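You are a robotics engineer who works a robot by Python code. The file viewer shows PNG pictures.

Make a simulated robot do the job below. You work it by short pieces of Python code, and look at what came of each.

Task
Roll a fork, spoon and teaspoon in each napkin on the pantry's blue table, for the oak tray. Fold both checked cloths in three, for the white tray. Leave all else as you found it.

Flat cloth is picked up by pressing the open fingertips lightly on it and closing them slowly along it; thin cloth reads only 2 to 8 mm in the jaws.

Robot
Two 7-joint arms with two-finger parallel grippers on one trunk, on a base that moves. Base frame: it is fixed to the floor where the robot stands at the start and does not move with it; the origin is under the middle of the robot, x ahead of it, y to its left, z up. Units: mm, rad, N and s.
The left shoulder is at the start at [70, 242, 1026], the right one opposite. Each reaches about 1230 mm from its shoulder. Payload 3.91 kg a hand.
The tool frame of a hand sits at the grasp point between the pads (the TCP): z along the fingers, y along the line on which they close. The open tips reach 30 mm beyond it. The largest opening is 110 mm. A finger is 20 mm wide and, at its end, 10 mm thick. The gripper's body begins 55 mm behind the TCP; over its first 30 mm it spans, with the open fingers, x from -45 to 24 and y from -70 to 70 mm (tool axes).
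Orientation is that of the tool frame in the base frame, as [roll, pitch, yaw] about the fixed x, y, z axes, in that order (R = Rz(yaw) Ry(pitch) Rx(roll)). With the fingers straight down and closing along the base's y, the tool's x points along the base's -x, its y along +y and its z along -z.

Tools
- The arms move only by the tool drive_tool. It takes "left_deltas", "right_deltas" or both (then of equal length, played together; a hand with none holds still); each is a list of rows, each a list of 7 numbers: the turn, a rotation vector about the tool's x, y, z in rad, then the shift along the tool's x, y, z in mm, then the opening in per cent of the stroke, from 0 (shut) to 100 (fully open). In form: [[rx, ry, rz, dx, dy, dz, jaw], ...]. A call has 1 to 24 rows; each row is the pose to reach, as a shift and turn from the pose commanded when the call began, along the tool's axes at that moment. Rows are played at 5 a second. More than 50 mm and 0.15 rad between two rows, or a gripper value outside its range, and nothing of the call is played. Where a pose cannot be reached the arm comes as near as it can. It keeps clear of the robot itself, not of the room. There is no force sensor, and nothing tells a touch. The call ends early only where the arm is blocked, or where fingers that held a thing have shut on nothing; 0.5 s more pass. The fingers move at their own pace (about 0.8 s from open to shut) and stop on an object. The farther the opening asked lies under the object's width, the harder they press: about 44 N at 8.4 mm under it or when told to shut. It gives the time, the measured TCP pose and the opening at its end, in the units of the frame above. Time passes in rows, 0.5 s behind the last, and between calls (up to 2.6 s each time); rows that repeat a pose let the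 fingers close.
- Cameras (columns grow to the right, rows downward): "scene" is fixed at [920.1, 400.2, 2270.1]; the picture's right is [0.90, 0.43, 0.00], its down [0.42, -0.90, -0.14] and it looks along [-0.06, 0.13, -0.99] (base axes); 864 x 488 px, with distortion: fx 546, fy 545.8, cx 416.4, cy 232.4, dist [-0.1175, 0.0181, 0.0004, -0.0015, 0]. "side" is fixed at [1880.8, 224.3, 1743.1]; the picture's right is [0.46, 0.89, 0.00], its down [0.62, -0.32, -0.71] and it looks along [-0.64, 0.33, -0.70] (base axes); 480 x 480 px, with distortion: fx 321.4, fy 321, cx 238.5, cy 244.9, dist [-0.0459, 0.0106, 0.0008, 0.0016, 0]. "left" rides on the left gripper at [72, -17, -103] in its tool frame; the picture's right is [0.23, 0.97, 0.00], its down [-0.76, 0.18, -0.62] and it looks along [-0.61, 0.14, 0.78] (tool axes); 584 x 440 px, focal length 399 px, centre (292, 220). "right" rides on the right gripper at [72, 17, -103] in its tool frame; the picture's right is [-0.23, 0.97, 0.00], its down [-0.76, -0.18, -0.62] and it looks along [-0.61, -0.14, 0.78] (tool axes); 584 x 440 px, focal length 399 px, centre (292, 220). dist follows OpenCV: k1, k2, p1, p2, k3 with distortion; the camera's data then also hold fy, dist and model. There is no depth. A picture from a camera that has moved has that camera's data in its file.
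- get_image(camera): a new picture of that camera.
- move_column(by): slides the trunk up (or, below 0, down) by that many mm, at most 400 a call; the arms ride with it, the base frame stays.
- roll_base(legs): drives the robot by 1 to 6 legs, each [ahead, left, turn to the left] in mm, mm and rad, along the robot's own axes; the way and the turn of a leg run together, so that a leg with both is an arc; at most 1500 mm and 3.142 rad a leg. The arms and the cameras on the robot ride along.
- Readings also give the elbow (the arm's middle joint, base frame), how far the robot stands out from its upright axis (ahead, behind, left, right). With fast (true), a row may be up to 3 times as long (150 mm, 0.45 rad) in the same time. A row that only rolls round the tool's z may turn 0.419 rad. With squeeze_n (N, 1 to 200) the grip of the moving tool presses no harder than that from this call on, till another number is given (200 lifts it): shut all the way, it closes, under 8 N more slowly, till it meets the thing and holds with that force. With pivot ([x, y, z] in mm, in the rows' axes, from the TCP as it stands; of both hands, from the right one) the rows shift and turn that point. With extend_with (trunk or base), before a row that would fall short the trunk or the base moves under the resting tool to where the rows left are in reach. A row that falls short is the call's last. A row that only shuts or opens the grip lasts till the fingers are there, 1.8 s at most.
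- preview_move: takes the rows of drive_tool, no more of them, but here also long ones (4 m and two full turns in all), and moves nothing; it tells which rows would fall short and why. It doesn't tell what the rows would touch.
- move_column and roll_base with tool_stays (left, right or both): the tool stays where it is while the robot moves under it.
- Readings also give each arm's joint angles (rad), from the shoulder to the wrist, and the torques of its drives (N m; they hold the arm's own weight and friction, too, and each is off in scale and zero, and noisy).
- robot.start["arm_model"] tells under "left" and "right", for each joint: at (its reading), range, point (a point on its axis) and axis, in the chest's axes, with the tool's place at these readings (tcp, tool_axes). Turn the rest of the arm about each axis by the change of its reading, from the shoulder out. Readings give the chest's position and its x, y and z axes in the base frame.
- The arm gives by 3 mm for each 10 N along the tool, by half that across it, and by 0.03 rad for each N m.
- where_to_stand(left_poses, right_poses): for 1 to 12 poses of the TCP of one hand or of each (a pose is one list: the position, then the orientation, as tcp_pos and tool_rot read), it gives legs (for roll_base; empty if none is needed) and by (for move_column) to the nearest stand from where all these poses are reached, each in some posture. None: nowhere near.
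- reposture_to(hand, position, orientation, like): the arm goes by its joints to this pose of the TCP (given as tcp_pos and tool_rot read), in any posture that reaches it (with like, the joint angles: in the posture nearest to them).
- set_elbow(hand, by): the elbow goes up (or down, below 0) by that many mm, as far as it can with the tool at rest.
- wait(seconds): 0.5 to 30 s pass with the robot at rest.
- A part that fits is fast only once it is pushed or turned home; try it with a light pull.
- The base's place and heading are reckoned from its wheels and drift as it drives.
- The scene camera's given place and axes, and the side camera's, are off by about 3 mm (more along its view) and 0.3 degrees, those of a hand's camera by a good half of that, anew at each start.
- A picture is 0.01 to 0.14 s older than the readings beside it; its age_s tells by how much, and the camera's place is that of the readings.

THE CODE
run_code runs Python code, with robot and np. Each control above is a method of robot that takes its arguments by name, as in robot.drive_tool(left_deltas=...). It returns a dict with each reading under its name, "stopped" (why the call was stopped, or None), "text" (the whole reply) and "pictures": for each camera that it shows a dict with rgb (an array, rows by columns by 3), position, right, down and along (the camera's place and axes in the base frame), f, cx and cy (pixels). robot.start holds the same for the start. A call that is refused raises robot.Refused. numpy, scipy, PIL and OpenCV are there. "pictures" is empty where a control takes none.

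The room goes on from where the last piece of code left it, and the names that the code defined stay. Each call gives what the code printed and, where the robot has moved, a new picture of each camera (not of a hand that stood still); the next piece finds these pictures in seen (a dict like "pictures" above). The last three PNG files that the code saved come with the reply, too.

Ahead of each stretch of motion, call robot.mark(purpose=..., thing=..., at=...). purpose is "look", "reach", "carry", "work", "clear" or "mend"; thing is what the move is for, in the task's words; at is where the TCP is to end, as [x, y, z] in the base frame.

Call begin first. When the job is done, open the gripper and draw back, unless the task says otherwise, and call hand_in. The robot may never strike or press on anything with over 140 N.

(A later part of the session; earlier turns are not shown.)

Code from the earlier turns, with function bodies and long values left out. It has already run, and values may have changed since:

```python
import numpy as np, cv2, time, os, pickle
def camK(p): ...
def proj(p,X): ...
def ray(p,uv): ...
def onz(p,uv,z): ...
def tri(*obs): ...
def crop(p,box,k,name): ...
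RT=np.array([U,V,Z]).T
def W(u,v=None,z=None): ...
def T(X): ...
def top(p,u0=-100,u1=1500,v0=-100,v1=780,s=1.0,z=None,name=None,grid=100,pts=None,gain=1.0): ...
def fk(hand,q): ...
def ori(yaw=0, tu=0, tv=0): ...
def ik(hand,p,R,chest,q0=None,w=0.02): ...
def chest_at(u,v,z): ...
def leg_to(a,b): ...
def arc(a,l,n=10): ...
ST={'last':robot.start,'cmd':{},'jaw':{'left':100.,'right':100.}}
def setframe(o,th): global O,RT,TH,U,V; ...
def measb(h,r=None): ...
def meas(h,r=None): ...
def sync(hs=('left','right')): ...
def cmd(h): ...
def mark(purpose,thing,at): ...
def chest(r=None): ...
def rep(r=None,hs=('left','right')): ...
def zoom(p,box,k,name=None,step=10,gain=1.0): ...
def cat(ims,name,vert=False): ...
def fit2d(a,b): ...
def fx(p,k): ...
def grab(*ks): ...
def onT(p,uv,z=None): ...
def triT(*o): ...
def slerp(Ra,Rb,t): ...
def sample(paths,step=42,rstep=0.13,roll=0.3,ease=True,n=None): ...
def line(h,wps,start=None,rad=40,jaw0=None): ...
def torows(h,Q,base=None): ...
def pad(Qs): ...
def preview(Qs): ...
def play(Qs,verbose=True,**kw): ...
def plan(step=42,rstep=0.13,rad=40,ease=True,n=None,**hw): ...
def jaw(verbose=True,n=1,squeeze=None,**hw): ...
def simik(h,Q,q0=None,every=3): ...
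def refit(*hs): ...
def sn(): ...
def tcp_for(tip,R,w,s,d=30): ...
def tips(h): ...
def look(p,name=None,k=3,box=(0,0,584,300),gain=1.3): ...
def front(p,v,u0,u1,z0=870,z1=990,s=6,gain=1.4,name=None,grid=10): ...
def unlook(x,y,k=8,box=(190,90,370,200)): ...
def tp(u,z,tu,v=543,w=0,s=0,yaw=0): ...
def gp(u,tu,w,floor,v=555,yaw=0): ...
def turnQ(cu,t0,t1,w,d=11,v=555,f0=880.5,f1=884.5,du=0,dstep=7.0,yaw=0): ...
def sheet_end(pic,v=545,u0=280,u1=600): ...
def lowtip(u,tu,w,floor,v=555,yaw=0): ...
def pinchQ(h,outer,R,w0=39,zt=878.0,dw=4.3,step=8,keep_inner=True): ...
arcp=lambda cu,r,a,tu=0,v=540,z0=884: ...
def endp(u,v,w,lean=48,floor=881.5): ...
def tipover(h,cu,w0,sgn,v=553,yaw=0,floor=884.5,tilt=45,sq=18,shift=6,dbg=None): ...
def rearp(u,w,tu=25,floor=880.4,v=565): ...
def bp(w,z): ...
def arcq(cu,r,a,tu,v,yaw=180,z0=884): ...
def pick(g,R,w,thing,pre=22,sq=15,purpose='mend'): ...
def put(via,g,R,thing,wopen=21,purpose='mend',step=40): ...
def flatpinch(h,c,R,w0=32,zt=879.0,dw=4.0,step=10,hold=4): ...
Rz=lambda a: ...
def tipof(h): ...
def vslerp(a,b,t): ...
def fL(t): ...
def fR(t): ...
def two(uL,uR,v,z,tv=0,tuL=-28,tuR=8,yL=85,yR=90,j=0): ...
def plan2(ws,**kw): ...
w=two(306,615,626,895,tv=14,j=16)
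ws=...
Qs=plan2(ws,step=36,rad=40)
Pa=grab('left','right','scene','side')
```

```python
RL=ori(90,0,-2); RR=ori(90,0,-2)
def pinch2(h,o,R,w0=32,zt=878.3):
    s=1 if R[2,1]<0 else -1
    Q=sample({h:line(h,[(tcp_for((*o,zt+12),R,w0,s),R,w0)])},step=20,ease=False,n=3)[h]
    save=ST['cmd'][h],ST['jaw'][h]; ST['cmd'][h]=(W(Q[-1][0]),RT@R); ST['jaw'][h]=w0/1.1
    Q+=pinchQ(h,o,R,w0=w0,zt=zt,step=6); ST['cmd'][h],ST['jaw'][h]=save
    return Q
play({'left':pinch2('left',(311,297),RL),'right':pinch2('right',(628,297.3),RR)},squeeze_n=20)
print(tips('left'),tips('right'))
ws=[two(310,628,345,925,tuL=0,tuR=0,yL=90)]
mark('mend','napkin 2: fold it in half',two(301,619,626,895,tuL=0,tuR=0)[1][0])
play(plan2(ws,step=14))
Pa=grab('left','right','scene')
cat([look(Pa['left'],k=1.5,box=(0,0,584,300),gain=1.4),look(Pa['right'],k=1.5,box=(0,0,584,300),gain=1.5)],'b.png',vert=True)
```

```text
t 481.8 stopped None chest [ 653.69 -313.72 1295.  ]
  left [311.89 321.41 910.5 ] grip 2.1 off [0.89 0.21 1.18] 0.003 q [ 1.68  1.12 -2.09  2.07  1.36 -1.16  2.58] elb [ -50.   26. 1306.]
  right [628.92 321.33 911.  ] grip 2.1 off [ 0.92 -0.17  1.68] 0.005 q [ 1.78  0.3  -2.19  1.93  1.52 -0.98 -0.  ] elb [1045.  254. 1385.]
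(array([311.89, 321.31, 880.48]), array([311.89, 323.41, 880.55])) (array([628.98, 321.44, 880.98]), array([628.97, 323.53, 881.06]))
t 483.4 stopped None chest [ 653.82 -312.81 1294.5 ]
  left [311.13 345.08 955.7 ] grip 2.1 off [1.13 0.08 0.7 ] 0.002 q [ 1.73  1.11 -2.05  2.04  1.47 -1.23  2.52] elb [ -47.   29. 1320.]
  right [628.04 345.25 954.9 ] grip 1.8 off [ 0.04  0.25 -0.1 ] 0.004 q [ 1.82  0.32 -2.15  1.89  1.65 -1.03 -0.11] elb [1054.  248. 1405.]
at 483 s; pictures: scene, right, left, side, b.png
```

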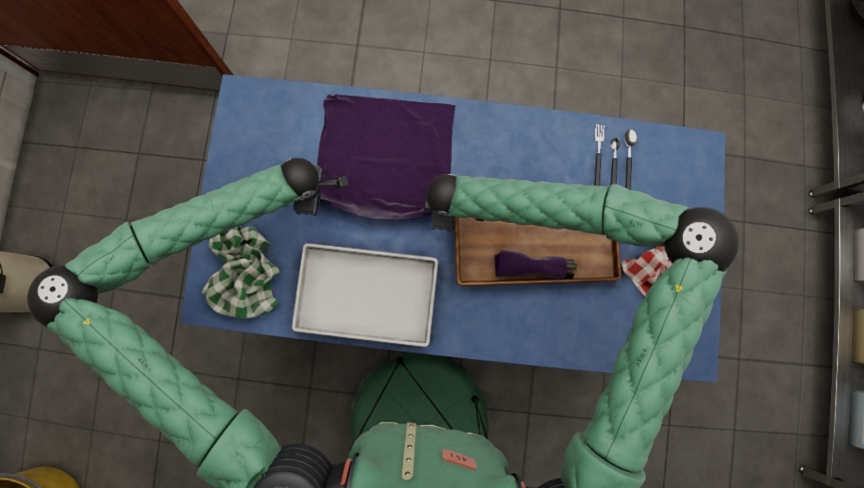

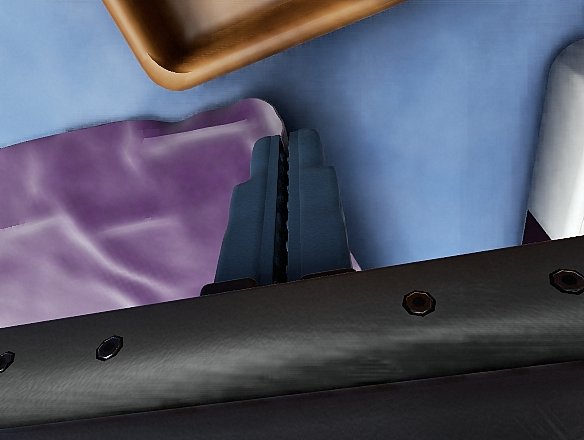

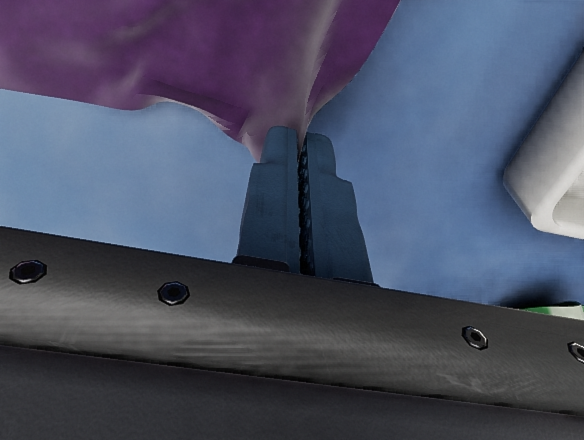

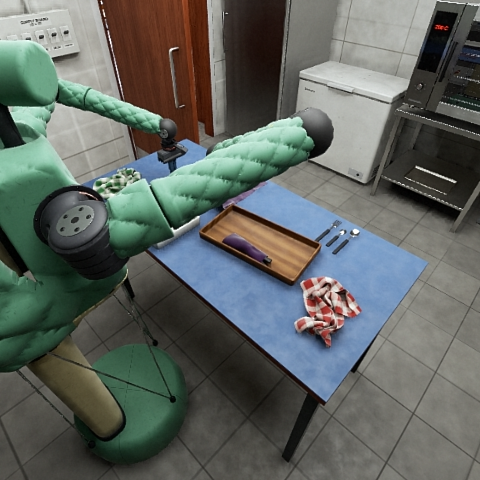

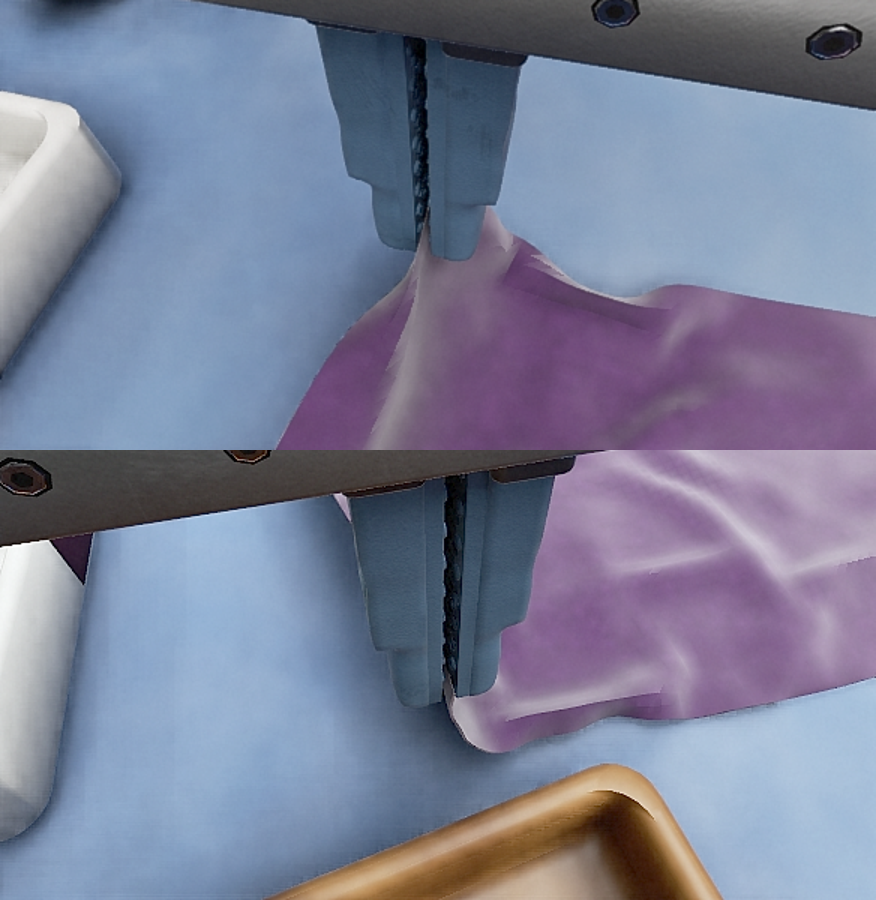

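```python
k=dict(tuL=-6,tuR=6,yL=90)
ws=[two(306,628,400,985,**k),two(303,626,474,1012,tv=4,**k),two(301,624,560,975,tv=9,**k),two(299.5,622,618,905,tv=14,**k)]
ws[-1]=(two(299.5,622,614,905,tv=14,**k)[0],two(299.5,622,622,905,tv=14,**k)[1])
Qs=plan2(ws,step=24,rad=50); play(Qs)
Pa=grab('left','right','scene','side')
top(Pa['scene'],220,720,400,690,s=2.2,z=883,grid=20,gain=1.7,name='a.png')
cat([look(Pa['left'],k=1.5,box=(0,0,584,300),gain=1.4),look(Pa['right'],k=1.5,box=(0,0,584,300),gain=1.5)],'b.png',vert=True)
```

```text
t 487.7 stopped None chest [ 654.   -308.61 1296.5 ]
  left [296.5  622.45 933.  ] grip 2.1 off [ 0.13  1.23 -0.95] 0.006 q [ 1.57  0.66 -1.93  1.09  1.93 -1.42  1.96] elb [ 120.  203. 1282.]
  right [625.47 629.75 934.1 ] grip 1.8 off [0.33 0.53 0.15] 0.003 q [ 1.55  0.12 -1.95  0.9   2.04 -1.37 -0.89] elb [ 940.  280. 1273.]
at 488 s; pictures: scene, right, left, side, a.png, b.png
```

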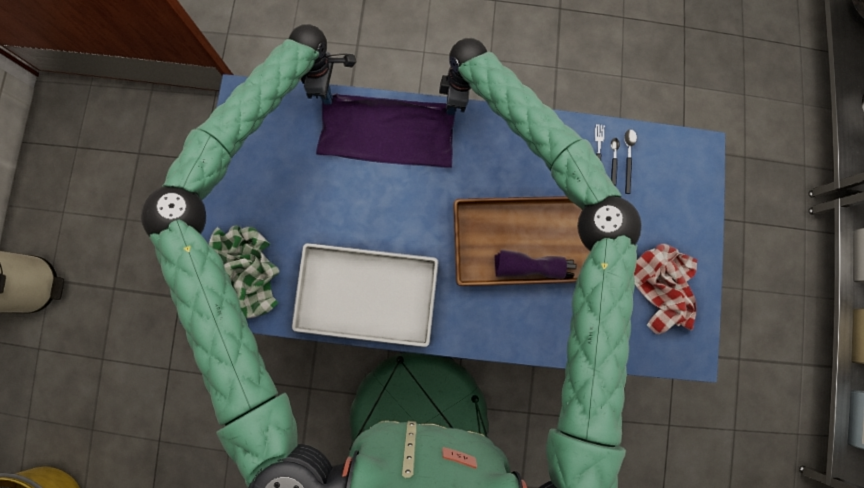

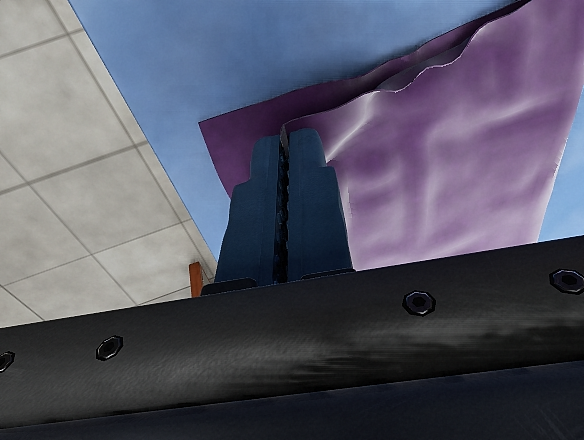

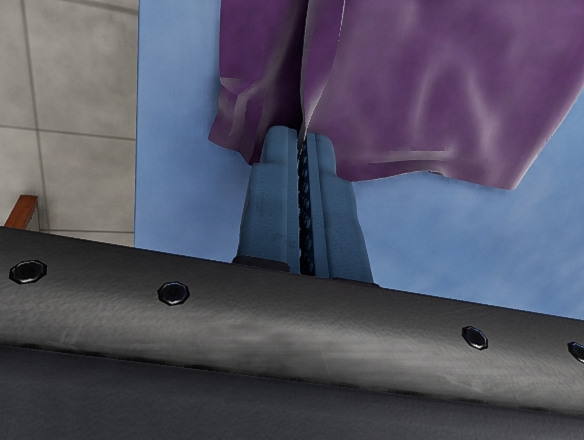

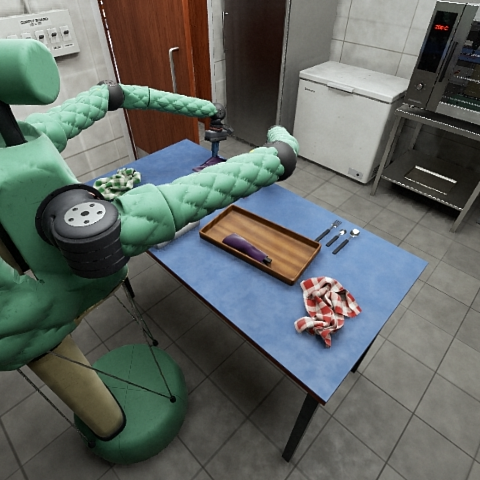

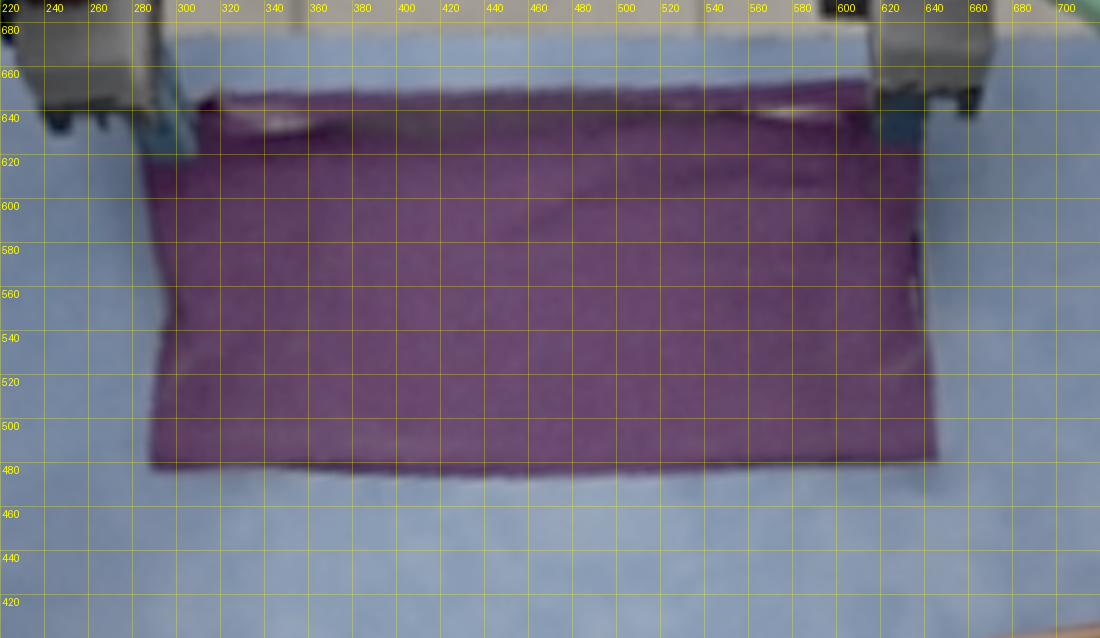

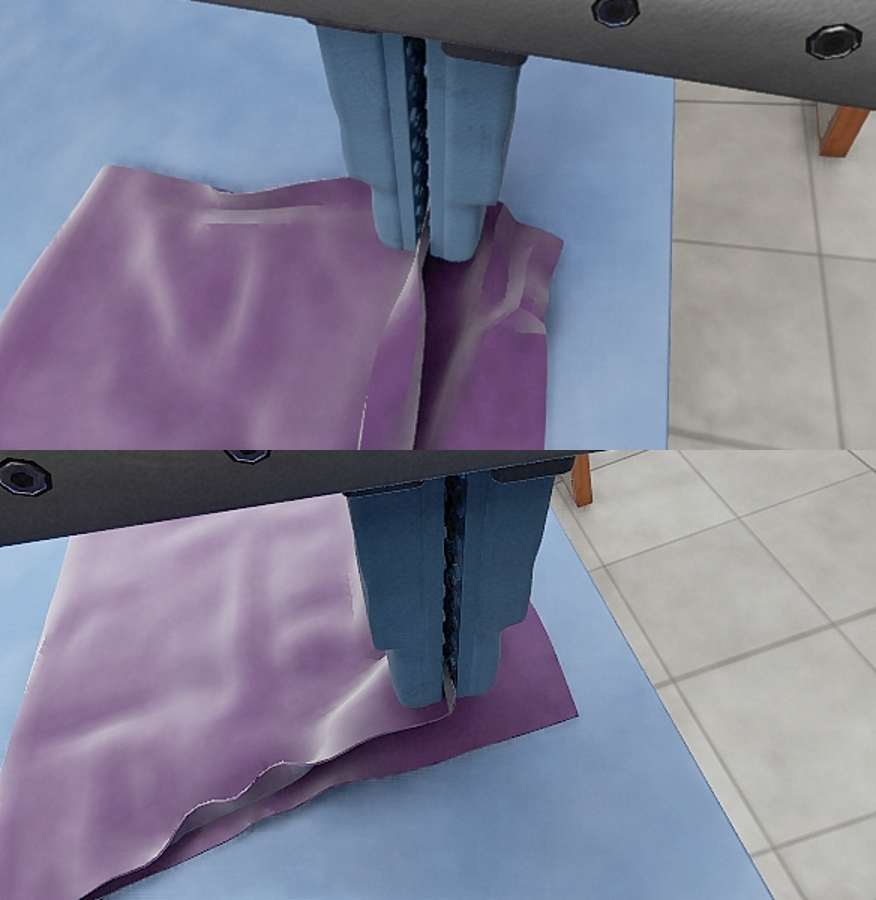

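```python
def rel2(v1,v2,z,j): return (two(299.5,622,v1,z,tv=14,j=j,**k)[0],two(299.5,622,v2,z,tv=14,j=j,**k)[1])
Qs=plan2([rel2(617,625,892,0)],step=8)
for i,h in enumerate(('left','right')): Qs[h]+=[rel2(620,628,893,14)[i],rel2(622,630,894,16)[i]]
play(Qs,False)
mark('reach','fork',(1030,553,912))
Qs=plan(step=42,rstep=0.14,rad=35,left=[rel2(636,644,935,20)[0],((240,600,1000),ori(50),30),((190,560,1010),ori(0,-4),38)],
        right=[rel2(636,644,935,20)[1],((820,590,1000),ori(45),22),((1030,553,965),ori(0),22)])
play(Qs); refit('left','right')
Pa=grab('left','right','scene','side')
top(Pa['scene'],220,720,400,690,s=2.2,z=883,grid=20,gain=1.7,name='a.png')
top(Pa['right'],990,1150,470,660,s=4,z=887,grid=10,gain=1.4,name='b.png')
```

```text
t 493.5 stopped None chest [ 656.61 -311.61 1294.8 ]
  left [ 190.58  560.4  1009.5 ] grip 37.2 off [ 0.58  0.4  -0.5 ] 0.006 q [ 1.67  0.97 -1.88  1.42  1.73 -1.31  0.44] elb [  -2.   94. 1316.]
  right [1030.78  553.66  965.2 ] grip 22.9 off [0.78 0.66 0.2 ] 0.002 q [ 1.77  0.76 -2.15  1.47  1.77 -1.15  0.6 ] elb [1261.  141. 1359.]
at 493 s; pictures: scene, right, left, side, a.png, b.png
```

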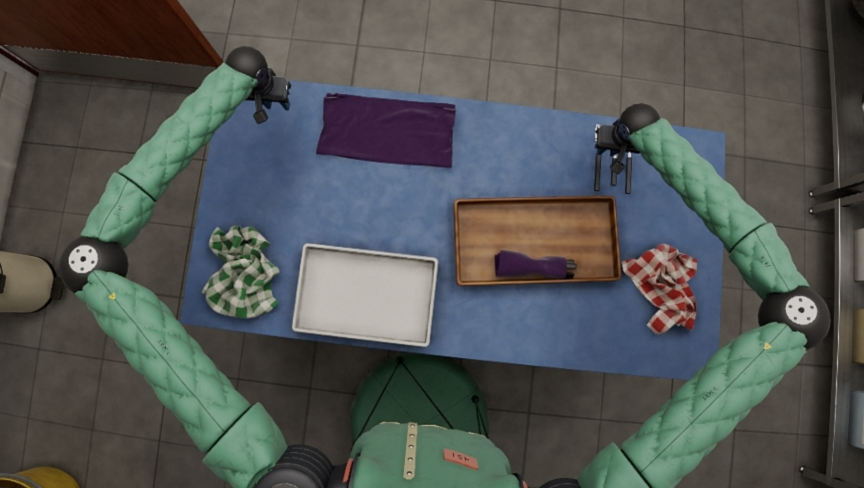

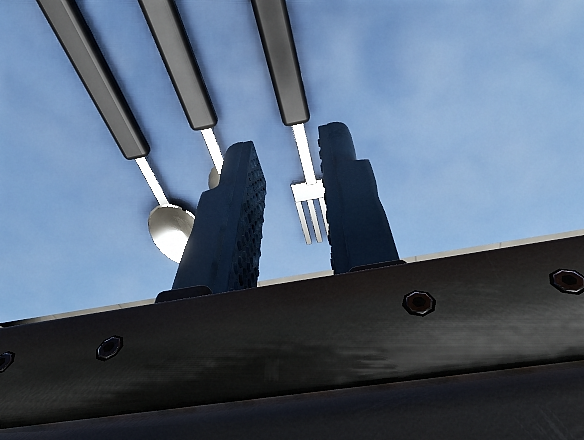

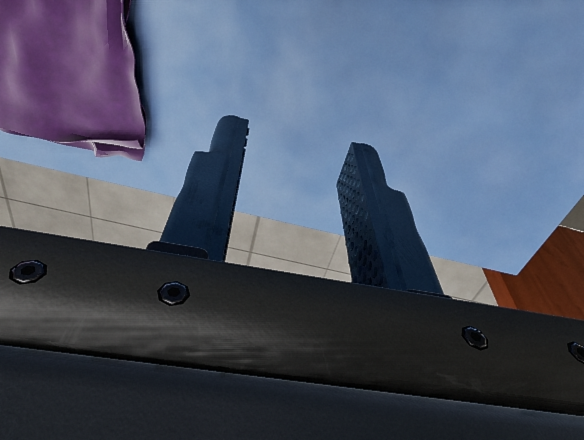

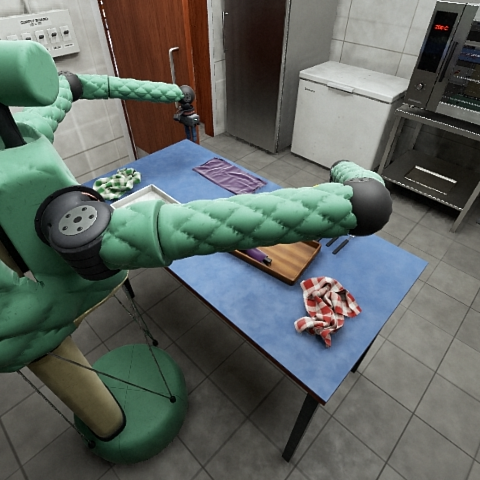

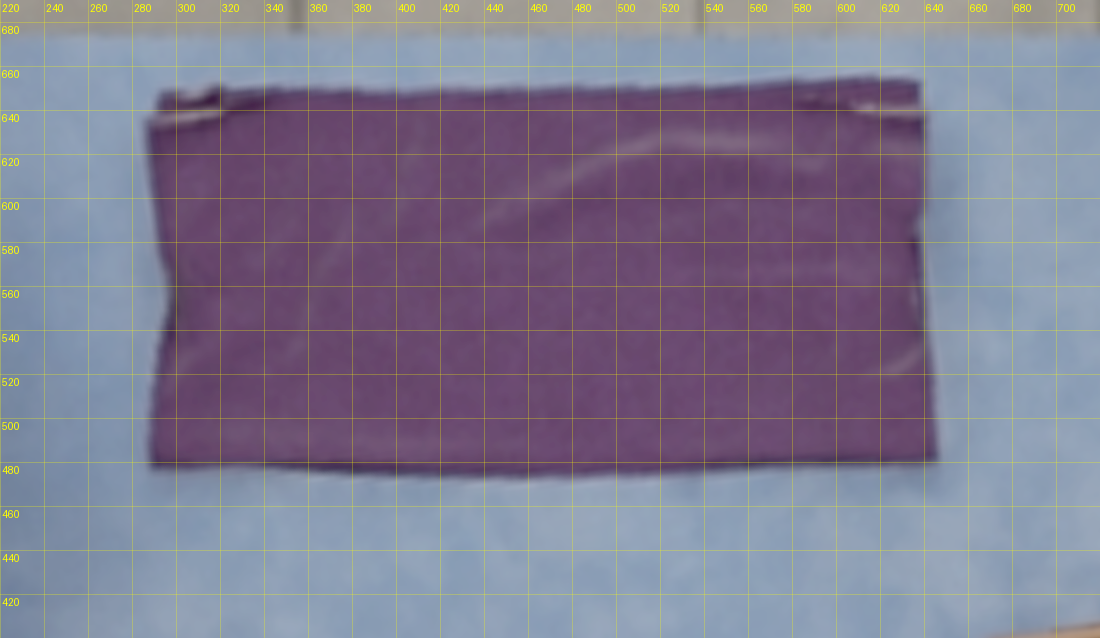

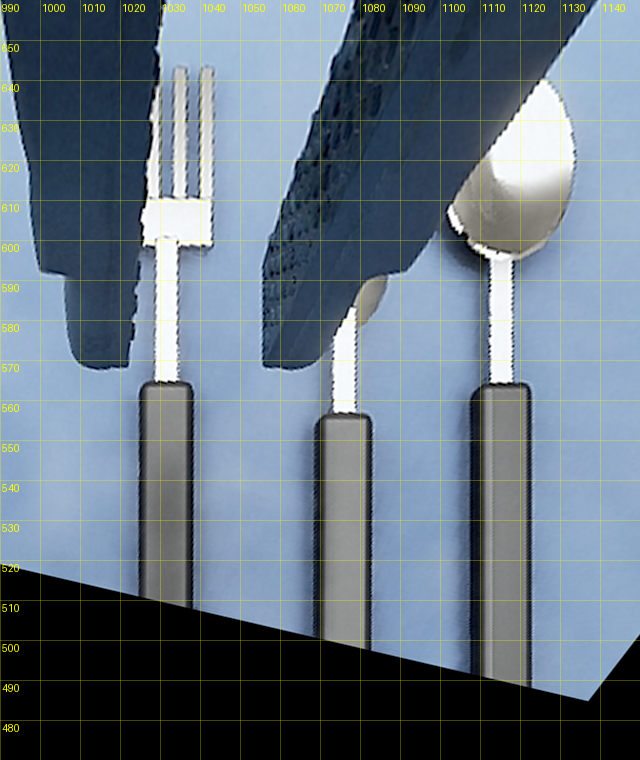

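```python
R0=ori(0)
g=np.array([1031.4,553,911.7]); pick(g,R0,22,'fork',purpose='reach')
gk=np.array([374,561,914.8])
put([(g+[0,0,60],R0)],gk,R0,'fork onto napkin 2',wopen=20,purpose='carry',step=44)
mark('reach','teaspoon',(1076.3,547,912))
Qs=plan(step=46,rad=30,right=[(gk+[0,0,55],R0,21),((1076.3,547,962),R0,22)])
play(Qs); refit('right')
Pa=grab('left','right','scene')
top(Pa['scene'],260,660,440,690,s=2.5,z=886,grid=20,gain=1.7,name='a.png')
top(Pa['right'],990,1150,470,660,s=4,z=887,grid=10,gain=1.4,name='b.png')
```

```text
t 496.0 stopped None chest [ 656.58 -311.71 1294.2 ]
  right [1031.79  552.96  912.1 ] grip 13.3 off [ 0.39 -0.04  0.4 ] 0.003 q [ 1.71  0.74 -2.17  1.44  1.75 -1.09  0.6 ] elb [1253.  150. 1334.]
t 500.8 stopped None chest [ 650.51 -310.51 1294.6 ]
  right [374.18 561.5  914.6 ] grip 20.3 off [ 0.18  0.5  -0.2 ] 0.006 q [ 1.56 -0.23 -2.02  0.84  1.87 -1.23  1.  ] elb [ 759.  262. 1273.]
t 505.3 stopped None chest [ 657.08 -311.79 1295.5 ]
  right [1076.51  546.92  962.4 ] grip 20.3 off [ 0.21 -0.08  0.4 ] 0.003 q [ 1.78  0.81 -2.17  1.46  1.77 -1.14  0.54] elb [1281.  121. 1358.]
at 505 s; pictures: scene, right, side, a.png, b.png
```

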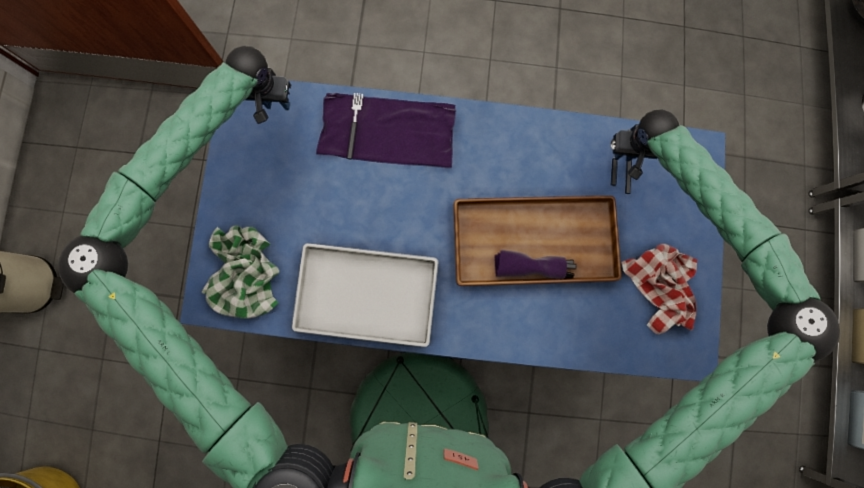

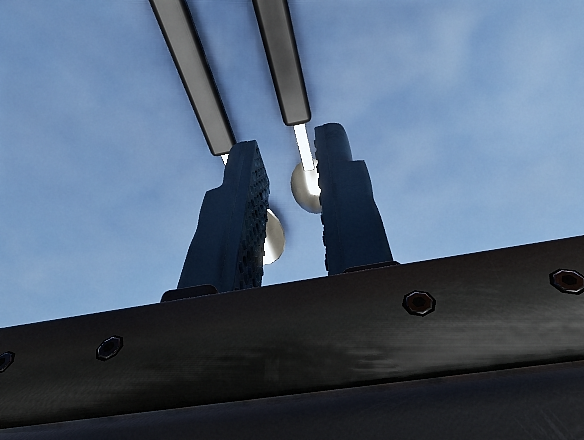

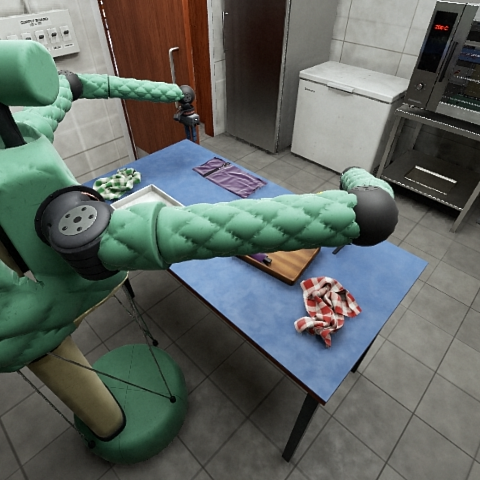

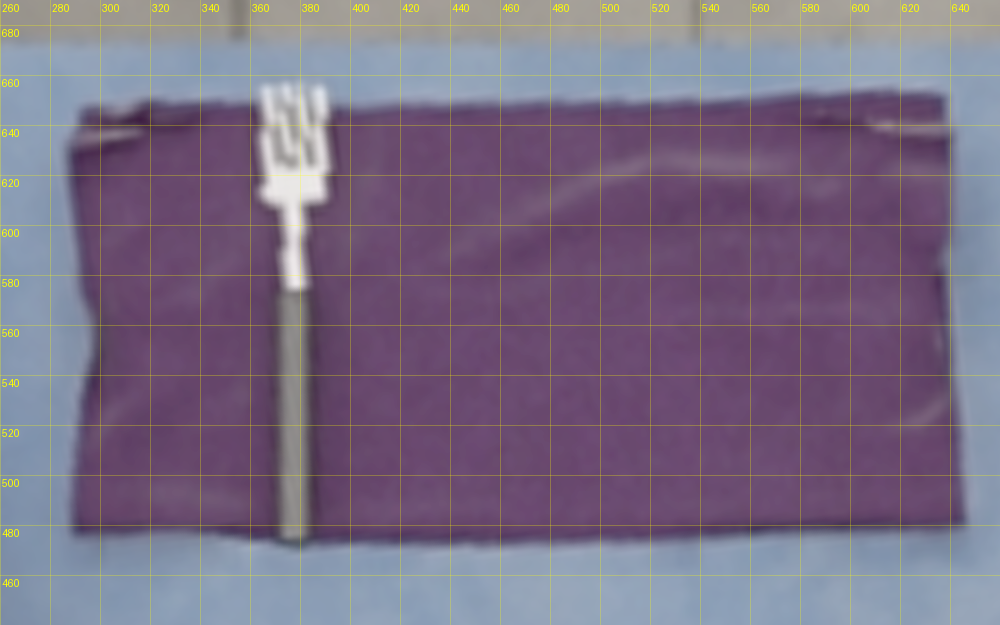

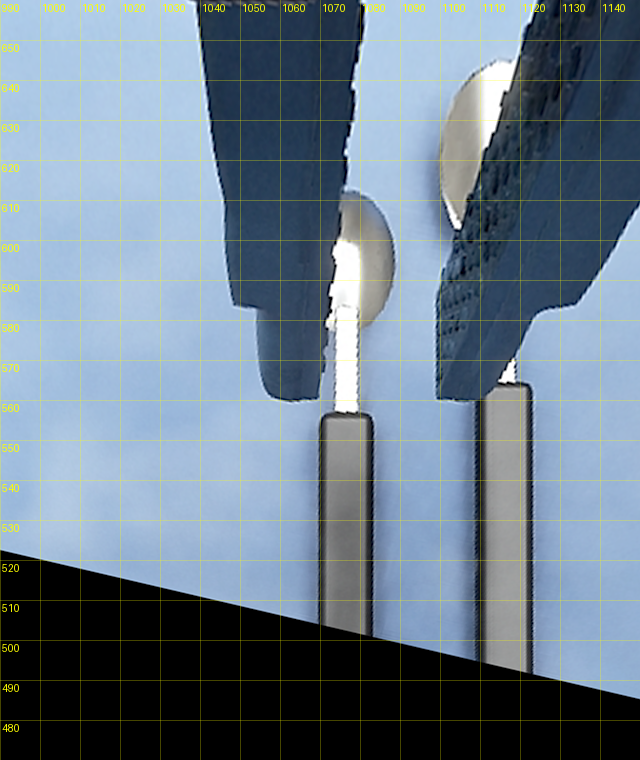

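```python
import inspect
P=grab('scene','side','left','right')
print(type(P))
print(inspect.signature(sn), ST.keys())
rep()
import dis
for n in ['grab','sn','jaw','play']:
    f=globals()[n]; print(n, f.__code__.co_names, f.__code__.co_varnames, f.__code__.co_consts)
```

```text
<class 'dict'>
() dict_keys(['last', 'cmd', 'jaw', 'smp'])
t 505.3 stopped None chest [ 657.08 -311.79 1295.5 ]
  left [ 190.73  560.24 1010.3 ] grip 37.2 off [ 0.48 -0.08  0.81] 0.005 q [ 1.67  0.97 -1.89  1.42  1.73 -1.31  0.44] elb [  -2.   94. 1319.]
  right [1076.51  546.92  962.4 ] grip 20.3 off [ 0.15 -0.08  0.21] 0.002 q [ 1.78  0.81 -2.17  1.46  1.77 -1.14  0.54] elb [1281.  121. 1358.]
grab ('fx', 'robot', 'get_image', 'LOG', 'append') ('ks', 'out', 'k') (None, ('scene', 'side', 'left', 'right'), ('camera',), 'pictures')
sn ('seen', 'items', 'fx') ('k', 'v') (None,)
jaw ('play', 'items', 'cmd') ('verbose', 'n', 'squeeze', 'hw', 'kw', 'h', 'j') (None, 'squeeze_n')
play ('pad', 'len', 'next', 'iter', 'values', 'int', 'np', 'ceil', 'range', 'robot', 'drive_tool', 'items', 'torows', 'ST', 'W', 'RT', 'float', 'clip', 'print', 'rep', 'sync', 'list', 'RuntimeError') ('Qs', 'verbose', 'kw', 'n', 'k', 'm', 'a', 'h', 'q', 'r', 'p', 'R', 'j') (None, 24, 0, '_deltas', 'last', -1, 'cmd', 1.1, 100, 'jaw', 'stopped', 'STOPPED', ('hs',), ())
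at 505 s; pictures: none, as the robot has not moved
```

```python
a=top(P['scene'],-30,1430,-30,700,1.1,name='a.png')
b=look(P['right'],name='b.png',k=2,box=(0,0,584,440))
c=top(P['left'],250,680,430,690,3,name='c.png',grid=20)
```

```text
at 505 s; pictures: a.png, b.png, c.png
```

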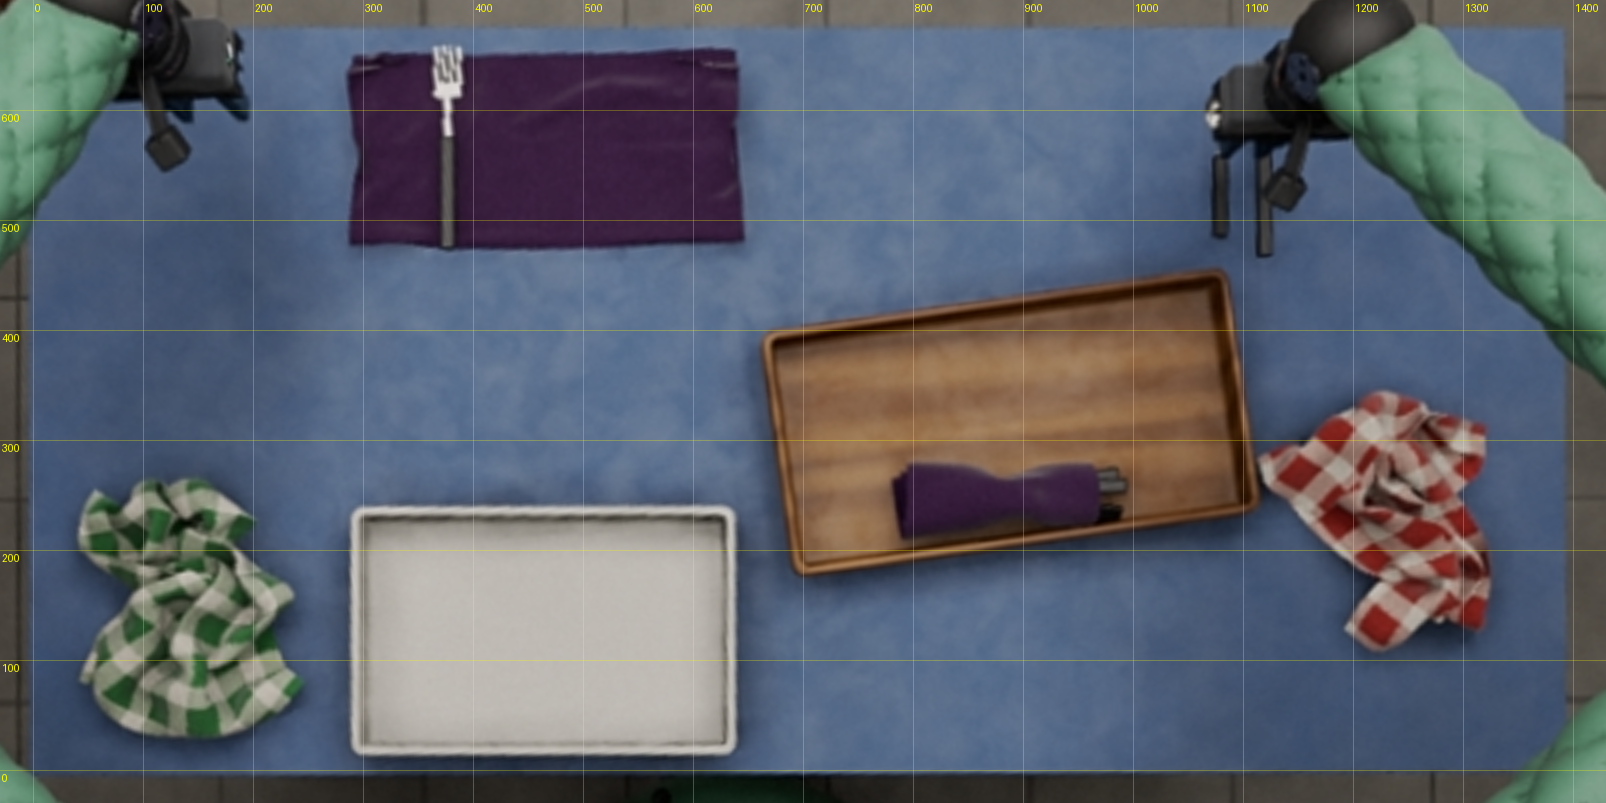

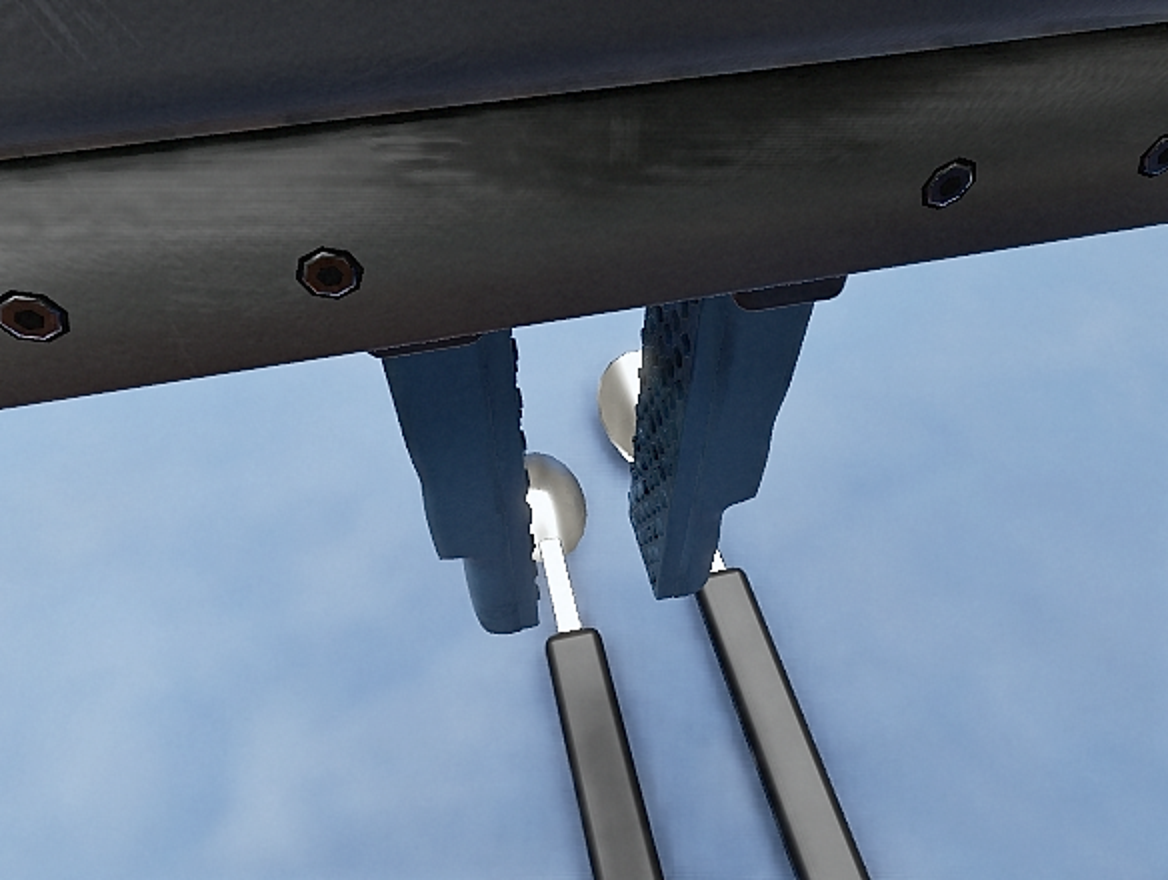

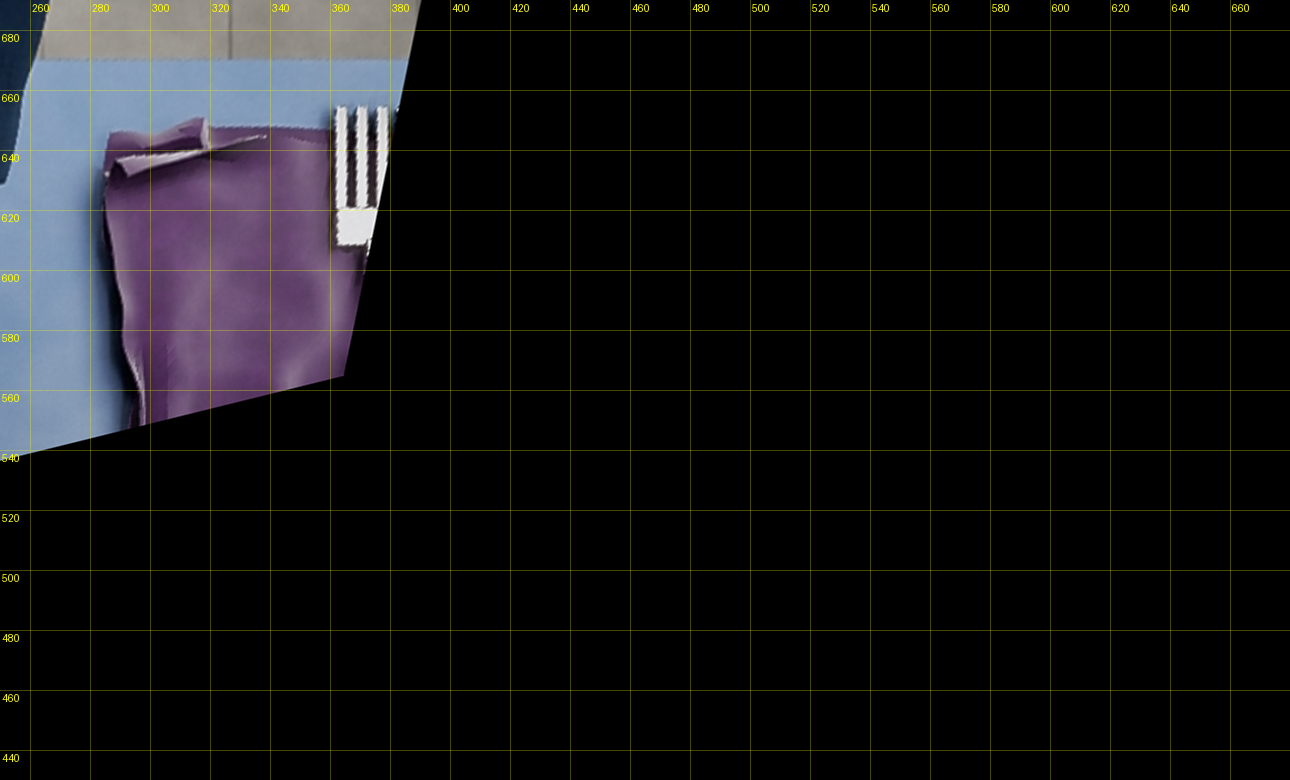

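```python
R0=ori(0)
pick([1076.3,547,911.7],R0,22,'teaspoon',purpose='reach')
print(ST['last']['right_grip_width'])
put([((1076.3,547,955),R0),((1000,546,985),R0),((480,541,985),R0)],[400.5,540,914.8],R0,'teaspoon',wopen=17.5,purpose='carry')
P=grab('right','scene','left')
b=look(P['right'],name='b.png',k=2,box=(0,0,584,440))
```

```text
t 508.5 stopped None chest [ 656.76 -311.78 1295.6 ]
  right [1075.59  546.73  912.  ] grip 13.3 off [-0.71 -0.27  0.3 ] 0.005 q [ 1.72  0.79 -2.17  1.43  1.76 -1.09  0.54] elb [1273.  133. 1333.]
13.3
t 514.3 stopped None chest [ 650.83 -310.52 1295.9 ]
  right [399.96 540.23 915.2 ] grip 17.4 off [-0.54  0.23  0.4 ] 0.004 q [ 1.59 -0.15 -2.03  1.    1.84 -1.19  1.07] elb [ 801.  272. 1290.]
at 514 s; pictures: scene, right, side, b.png
```

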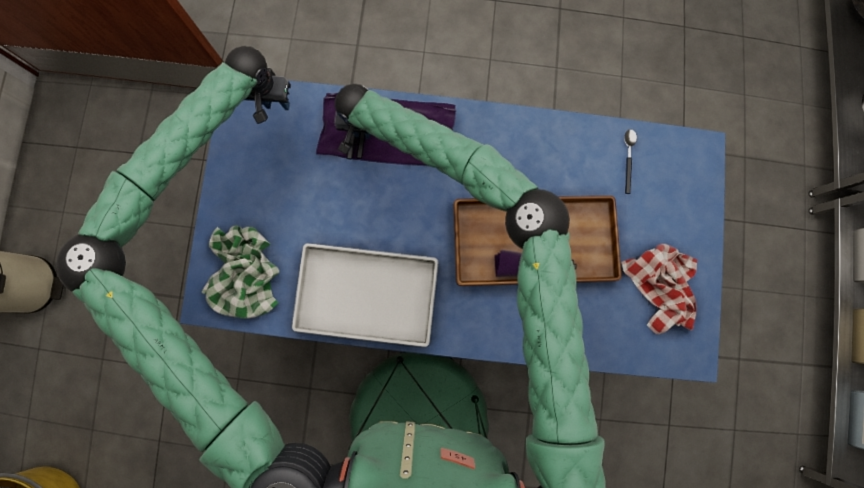

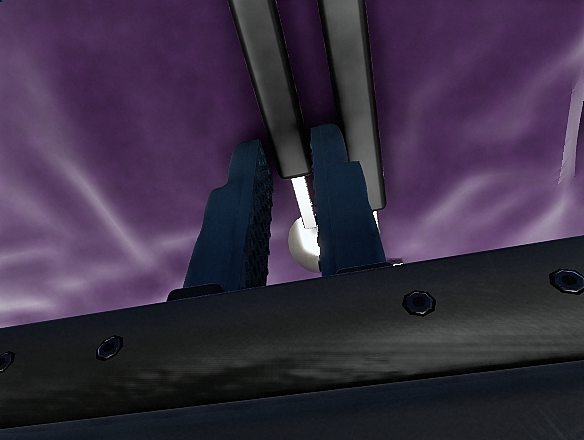

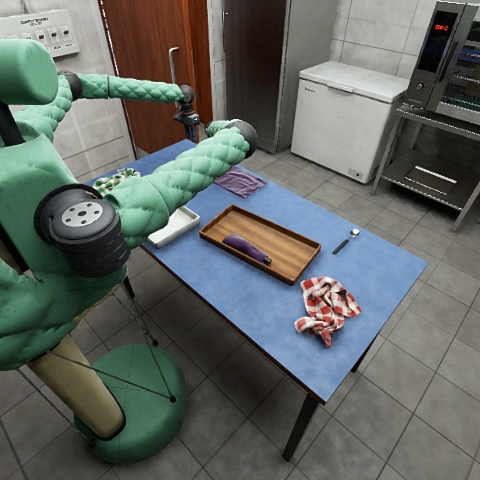

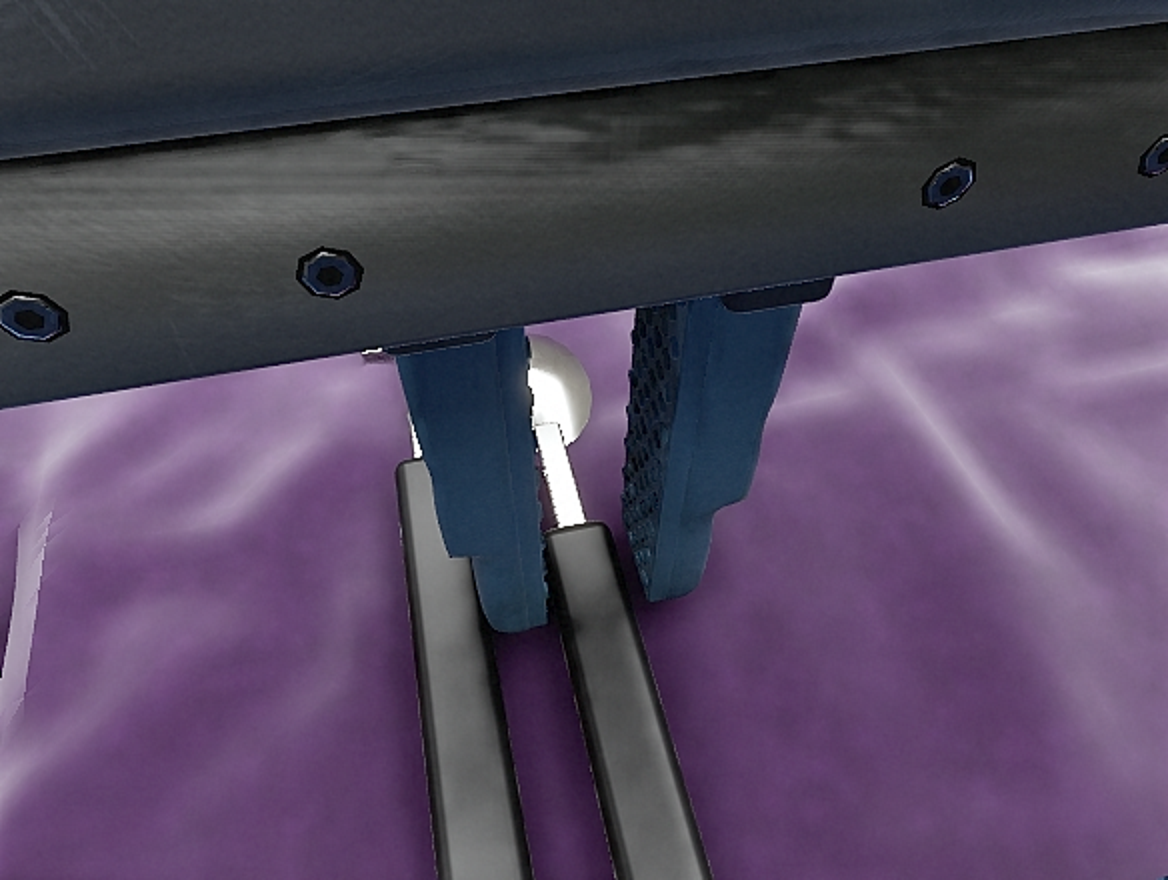

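```python
mark('reach','spoon',[1115.8,553,912])
play(plan(step=22,right=[((400.5,540,965),R0,17.5)]),False)
Pg=grab('right')['right']
play(plan(step=45,rad=30,right=[((430,541,985),R0,19),((1085,553,985),R0,23),((1115.8,553,958),R0,23)]))
P=grab('right','scene')
a=top(Pg,350,430,470,640,6,z=890,grid=10,gain=1.3)
b=top(P['right'],1075,1155,470,640,6,z=889,grid=10)
cat([a,b],'a.png')
```

```text
t 520.2 stopped None chest [ 657.24 -311.63 1294.4 ]
  right [1115.96  552.78  957.5 ] grip 23.4 off [ 0.16 -0.22 -0.5 ] 0.004 q [ 1.77  0.84 -2.17  1.41  1.79 -1.15  0.46] elb [1290.  113. 1351.]
at 520 s; pictures: scene, right, side, a.png
```

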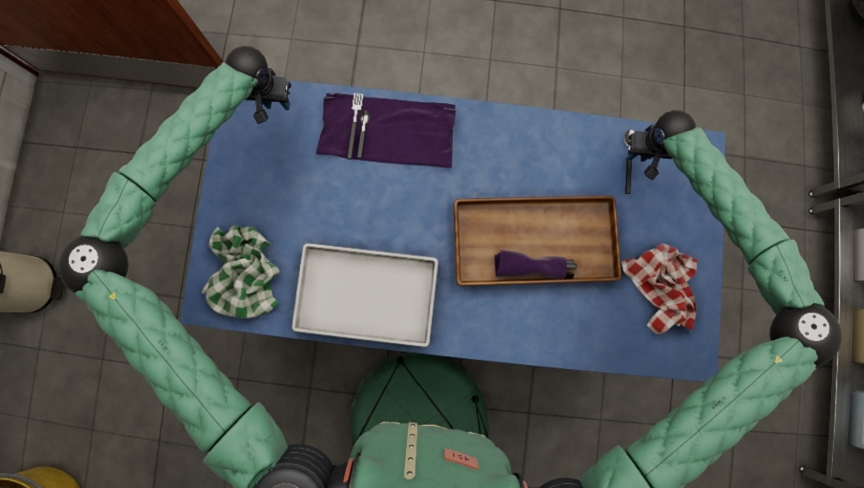

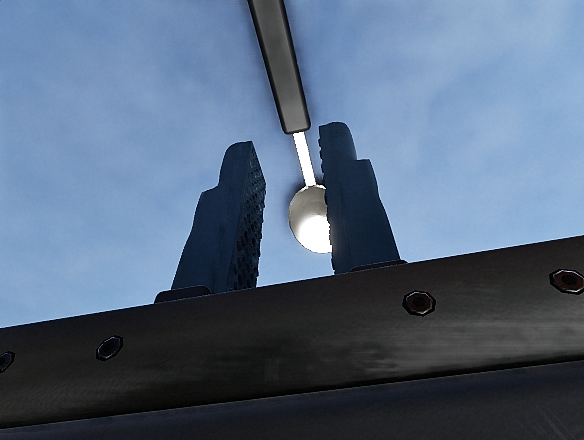

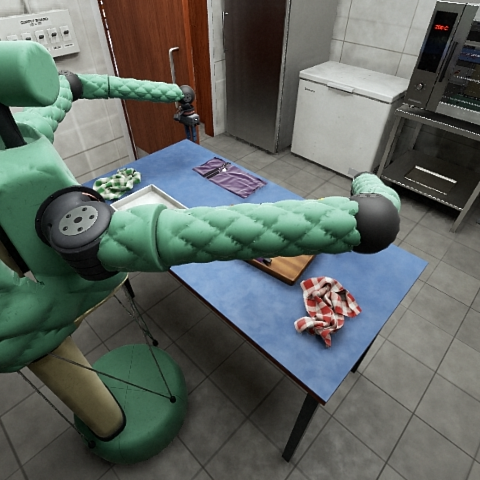

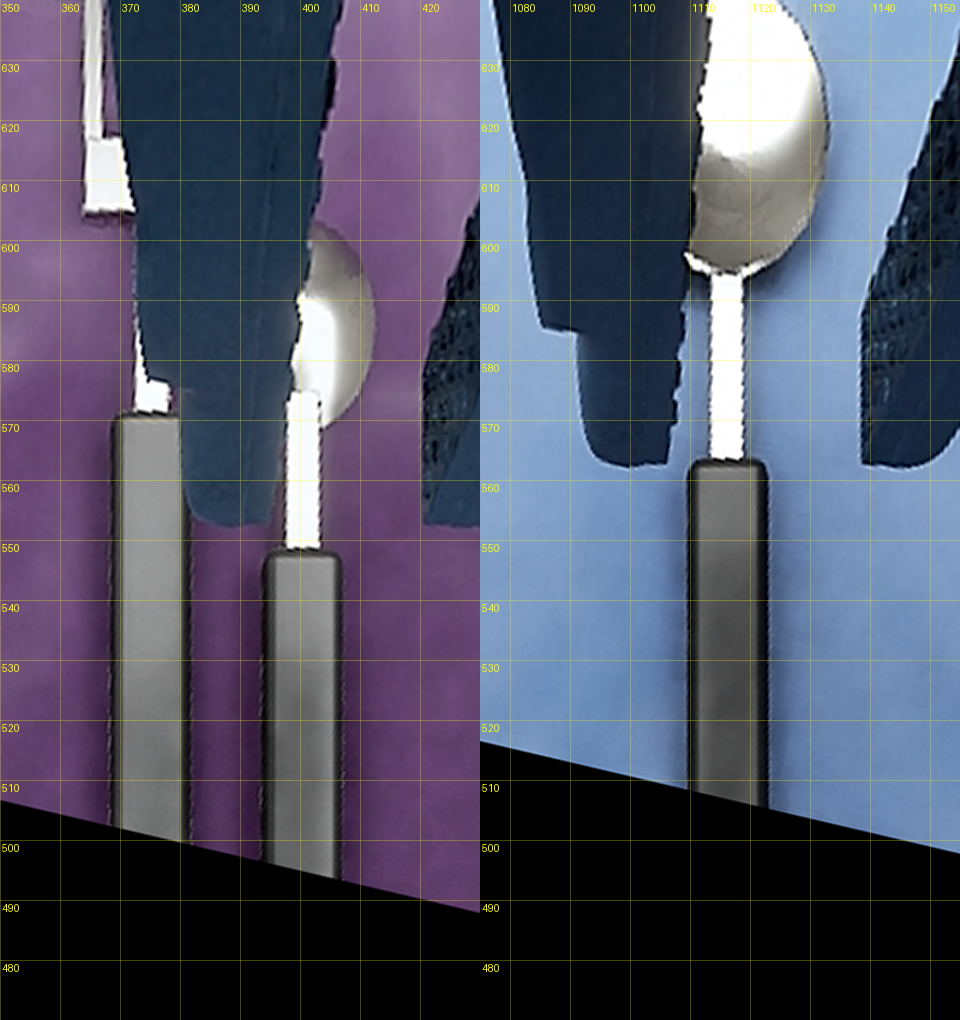

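```python
pick([1116.2,553,912.3],R0,23,'spoon',purpose='reach')
put([((1116.2,553,955),R0),((1040,554,985),R0),((470,560,985),R0)],[388.0,560.5,921.6],R0,'spoon',wopen=18,purpose='carry')
P=grab('right','scene','left')
b=look(P['right'],name='b.png',k=2,box=(0,0,584,440))
```

```text
t 522.7 stopped None chest [ 657.24 -311.63 1294.1 ]
  right [1116.03  552.97  912.1 ] grip 13.3 off [-0.17 -0.03 -0.2 ] 0.005 q [ 1.71  0.82 -2.17  1.38  1.78 -1.1   0.46] elb [1283.  123. 1329.]
t 528.7 stopped None chest [ 650.83 -310.52 1294.  ]
  right [386.82 561.04 921.5 ] grip 18.2 off [-1.18  0.54 -0.1 ] 0.002 q [ 1.57 -0.19 -2.01  0.89  1.85 -1.22  1.02] elb [ 777.  267. 1280.]
at 529 s; pictures: scene, right, side, b.png
```

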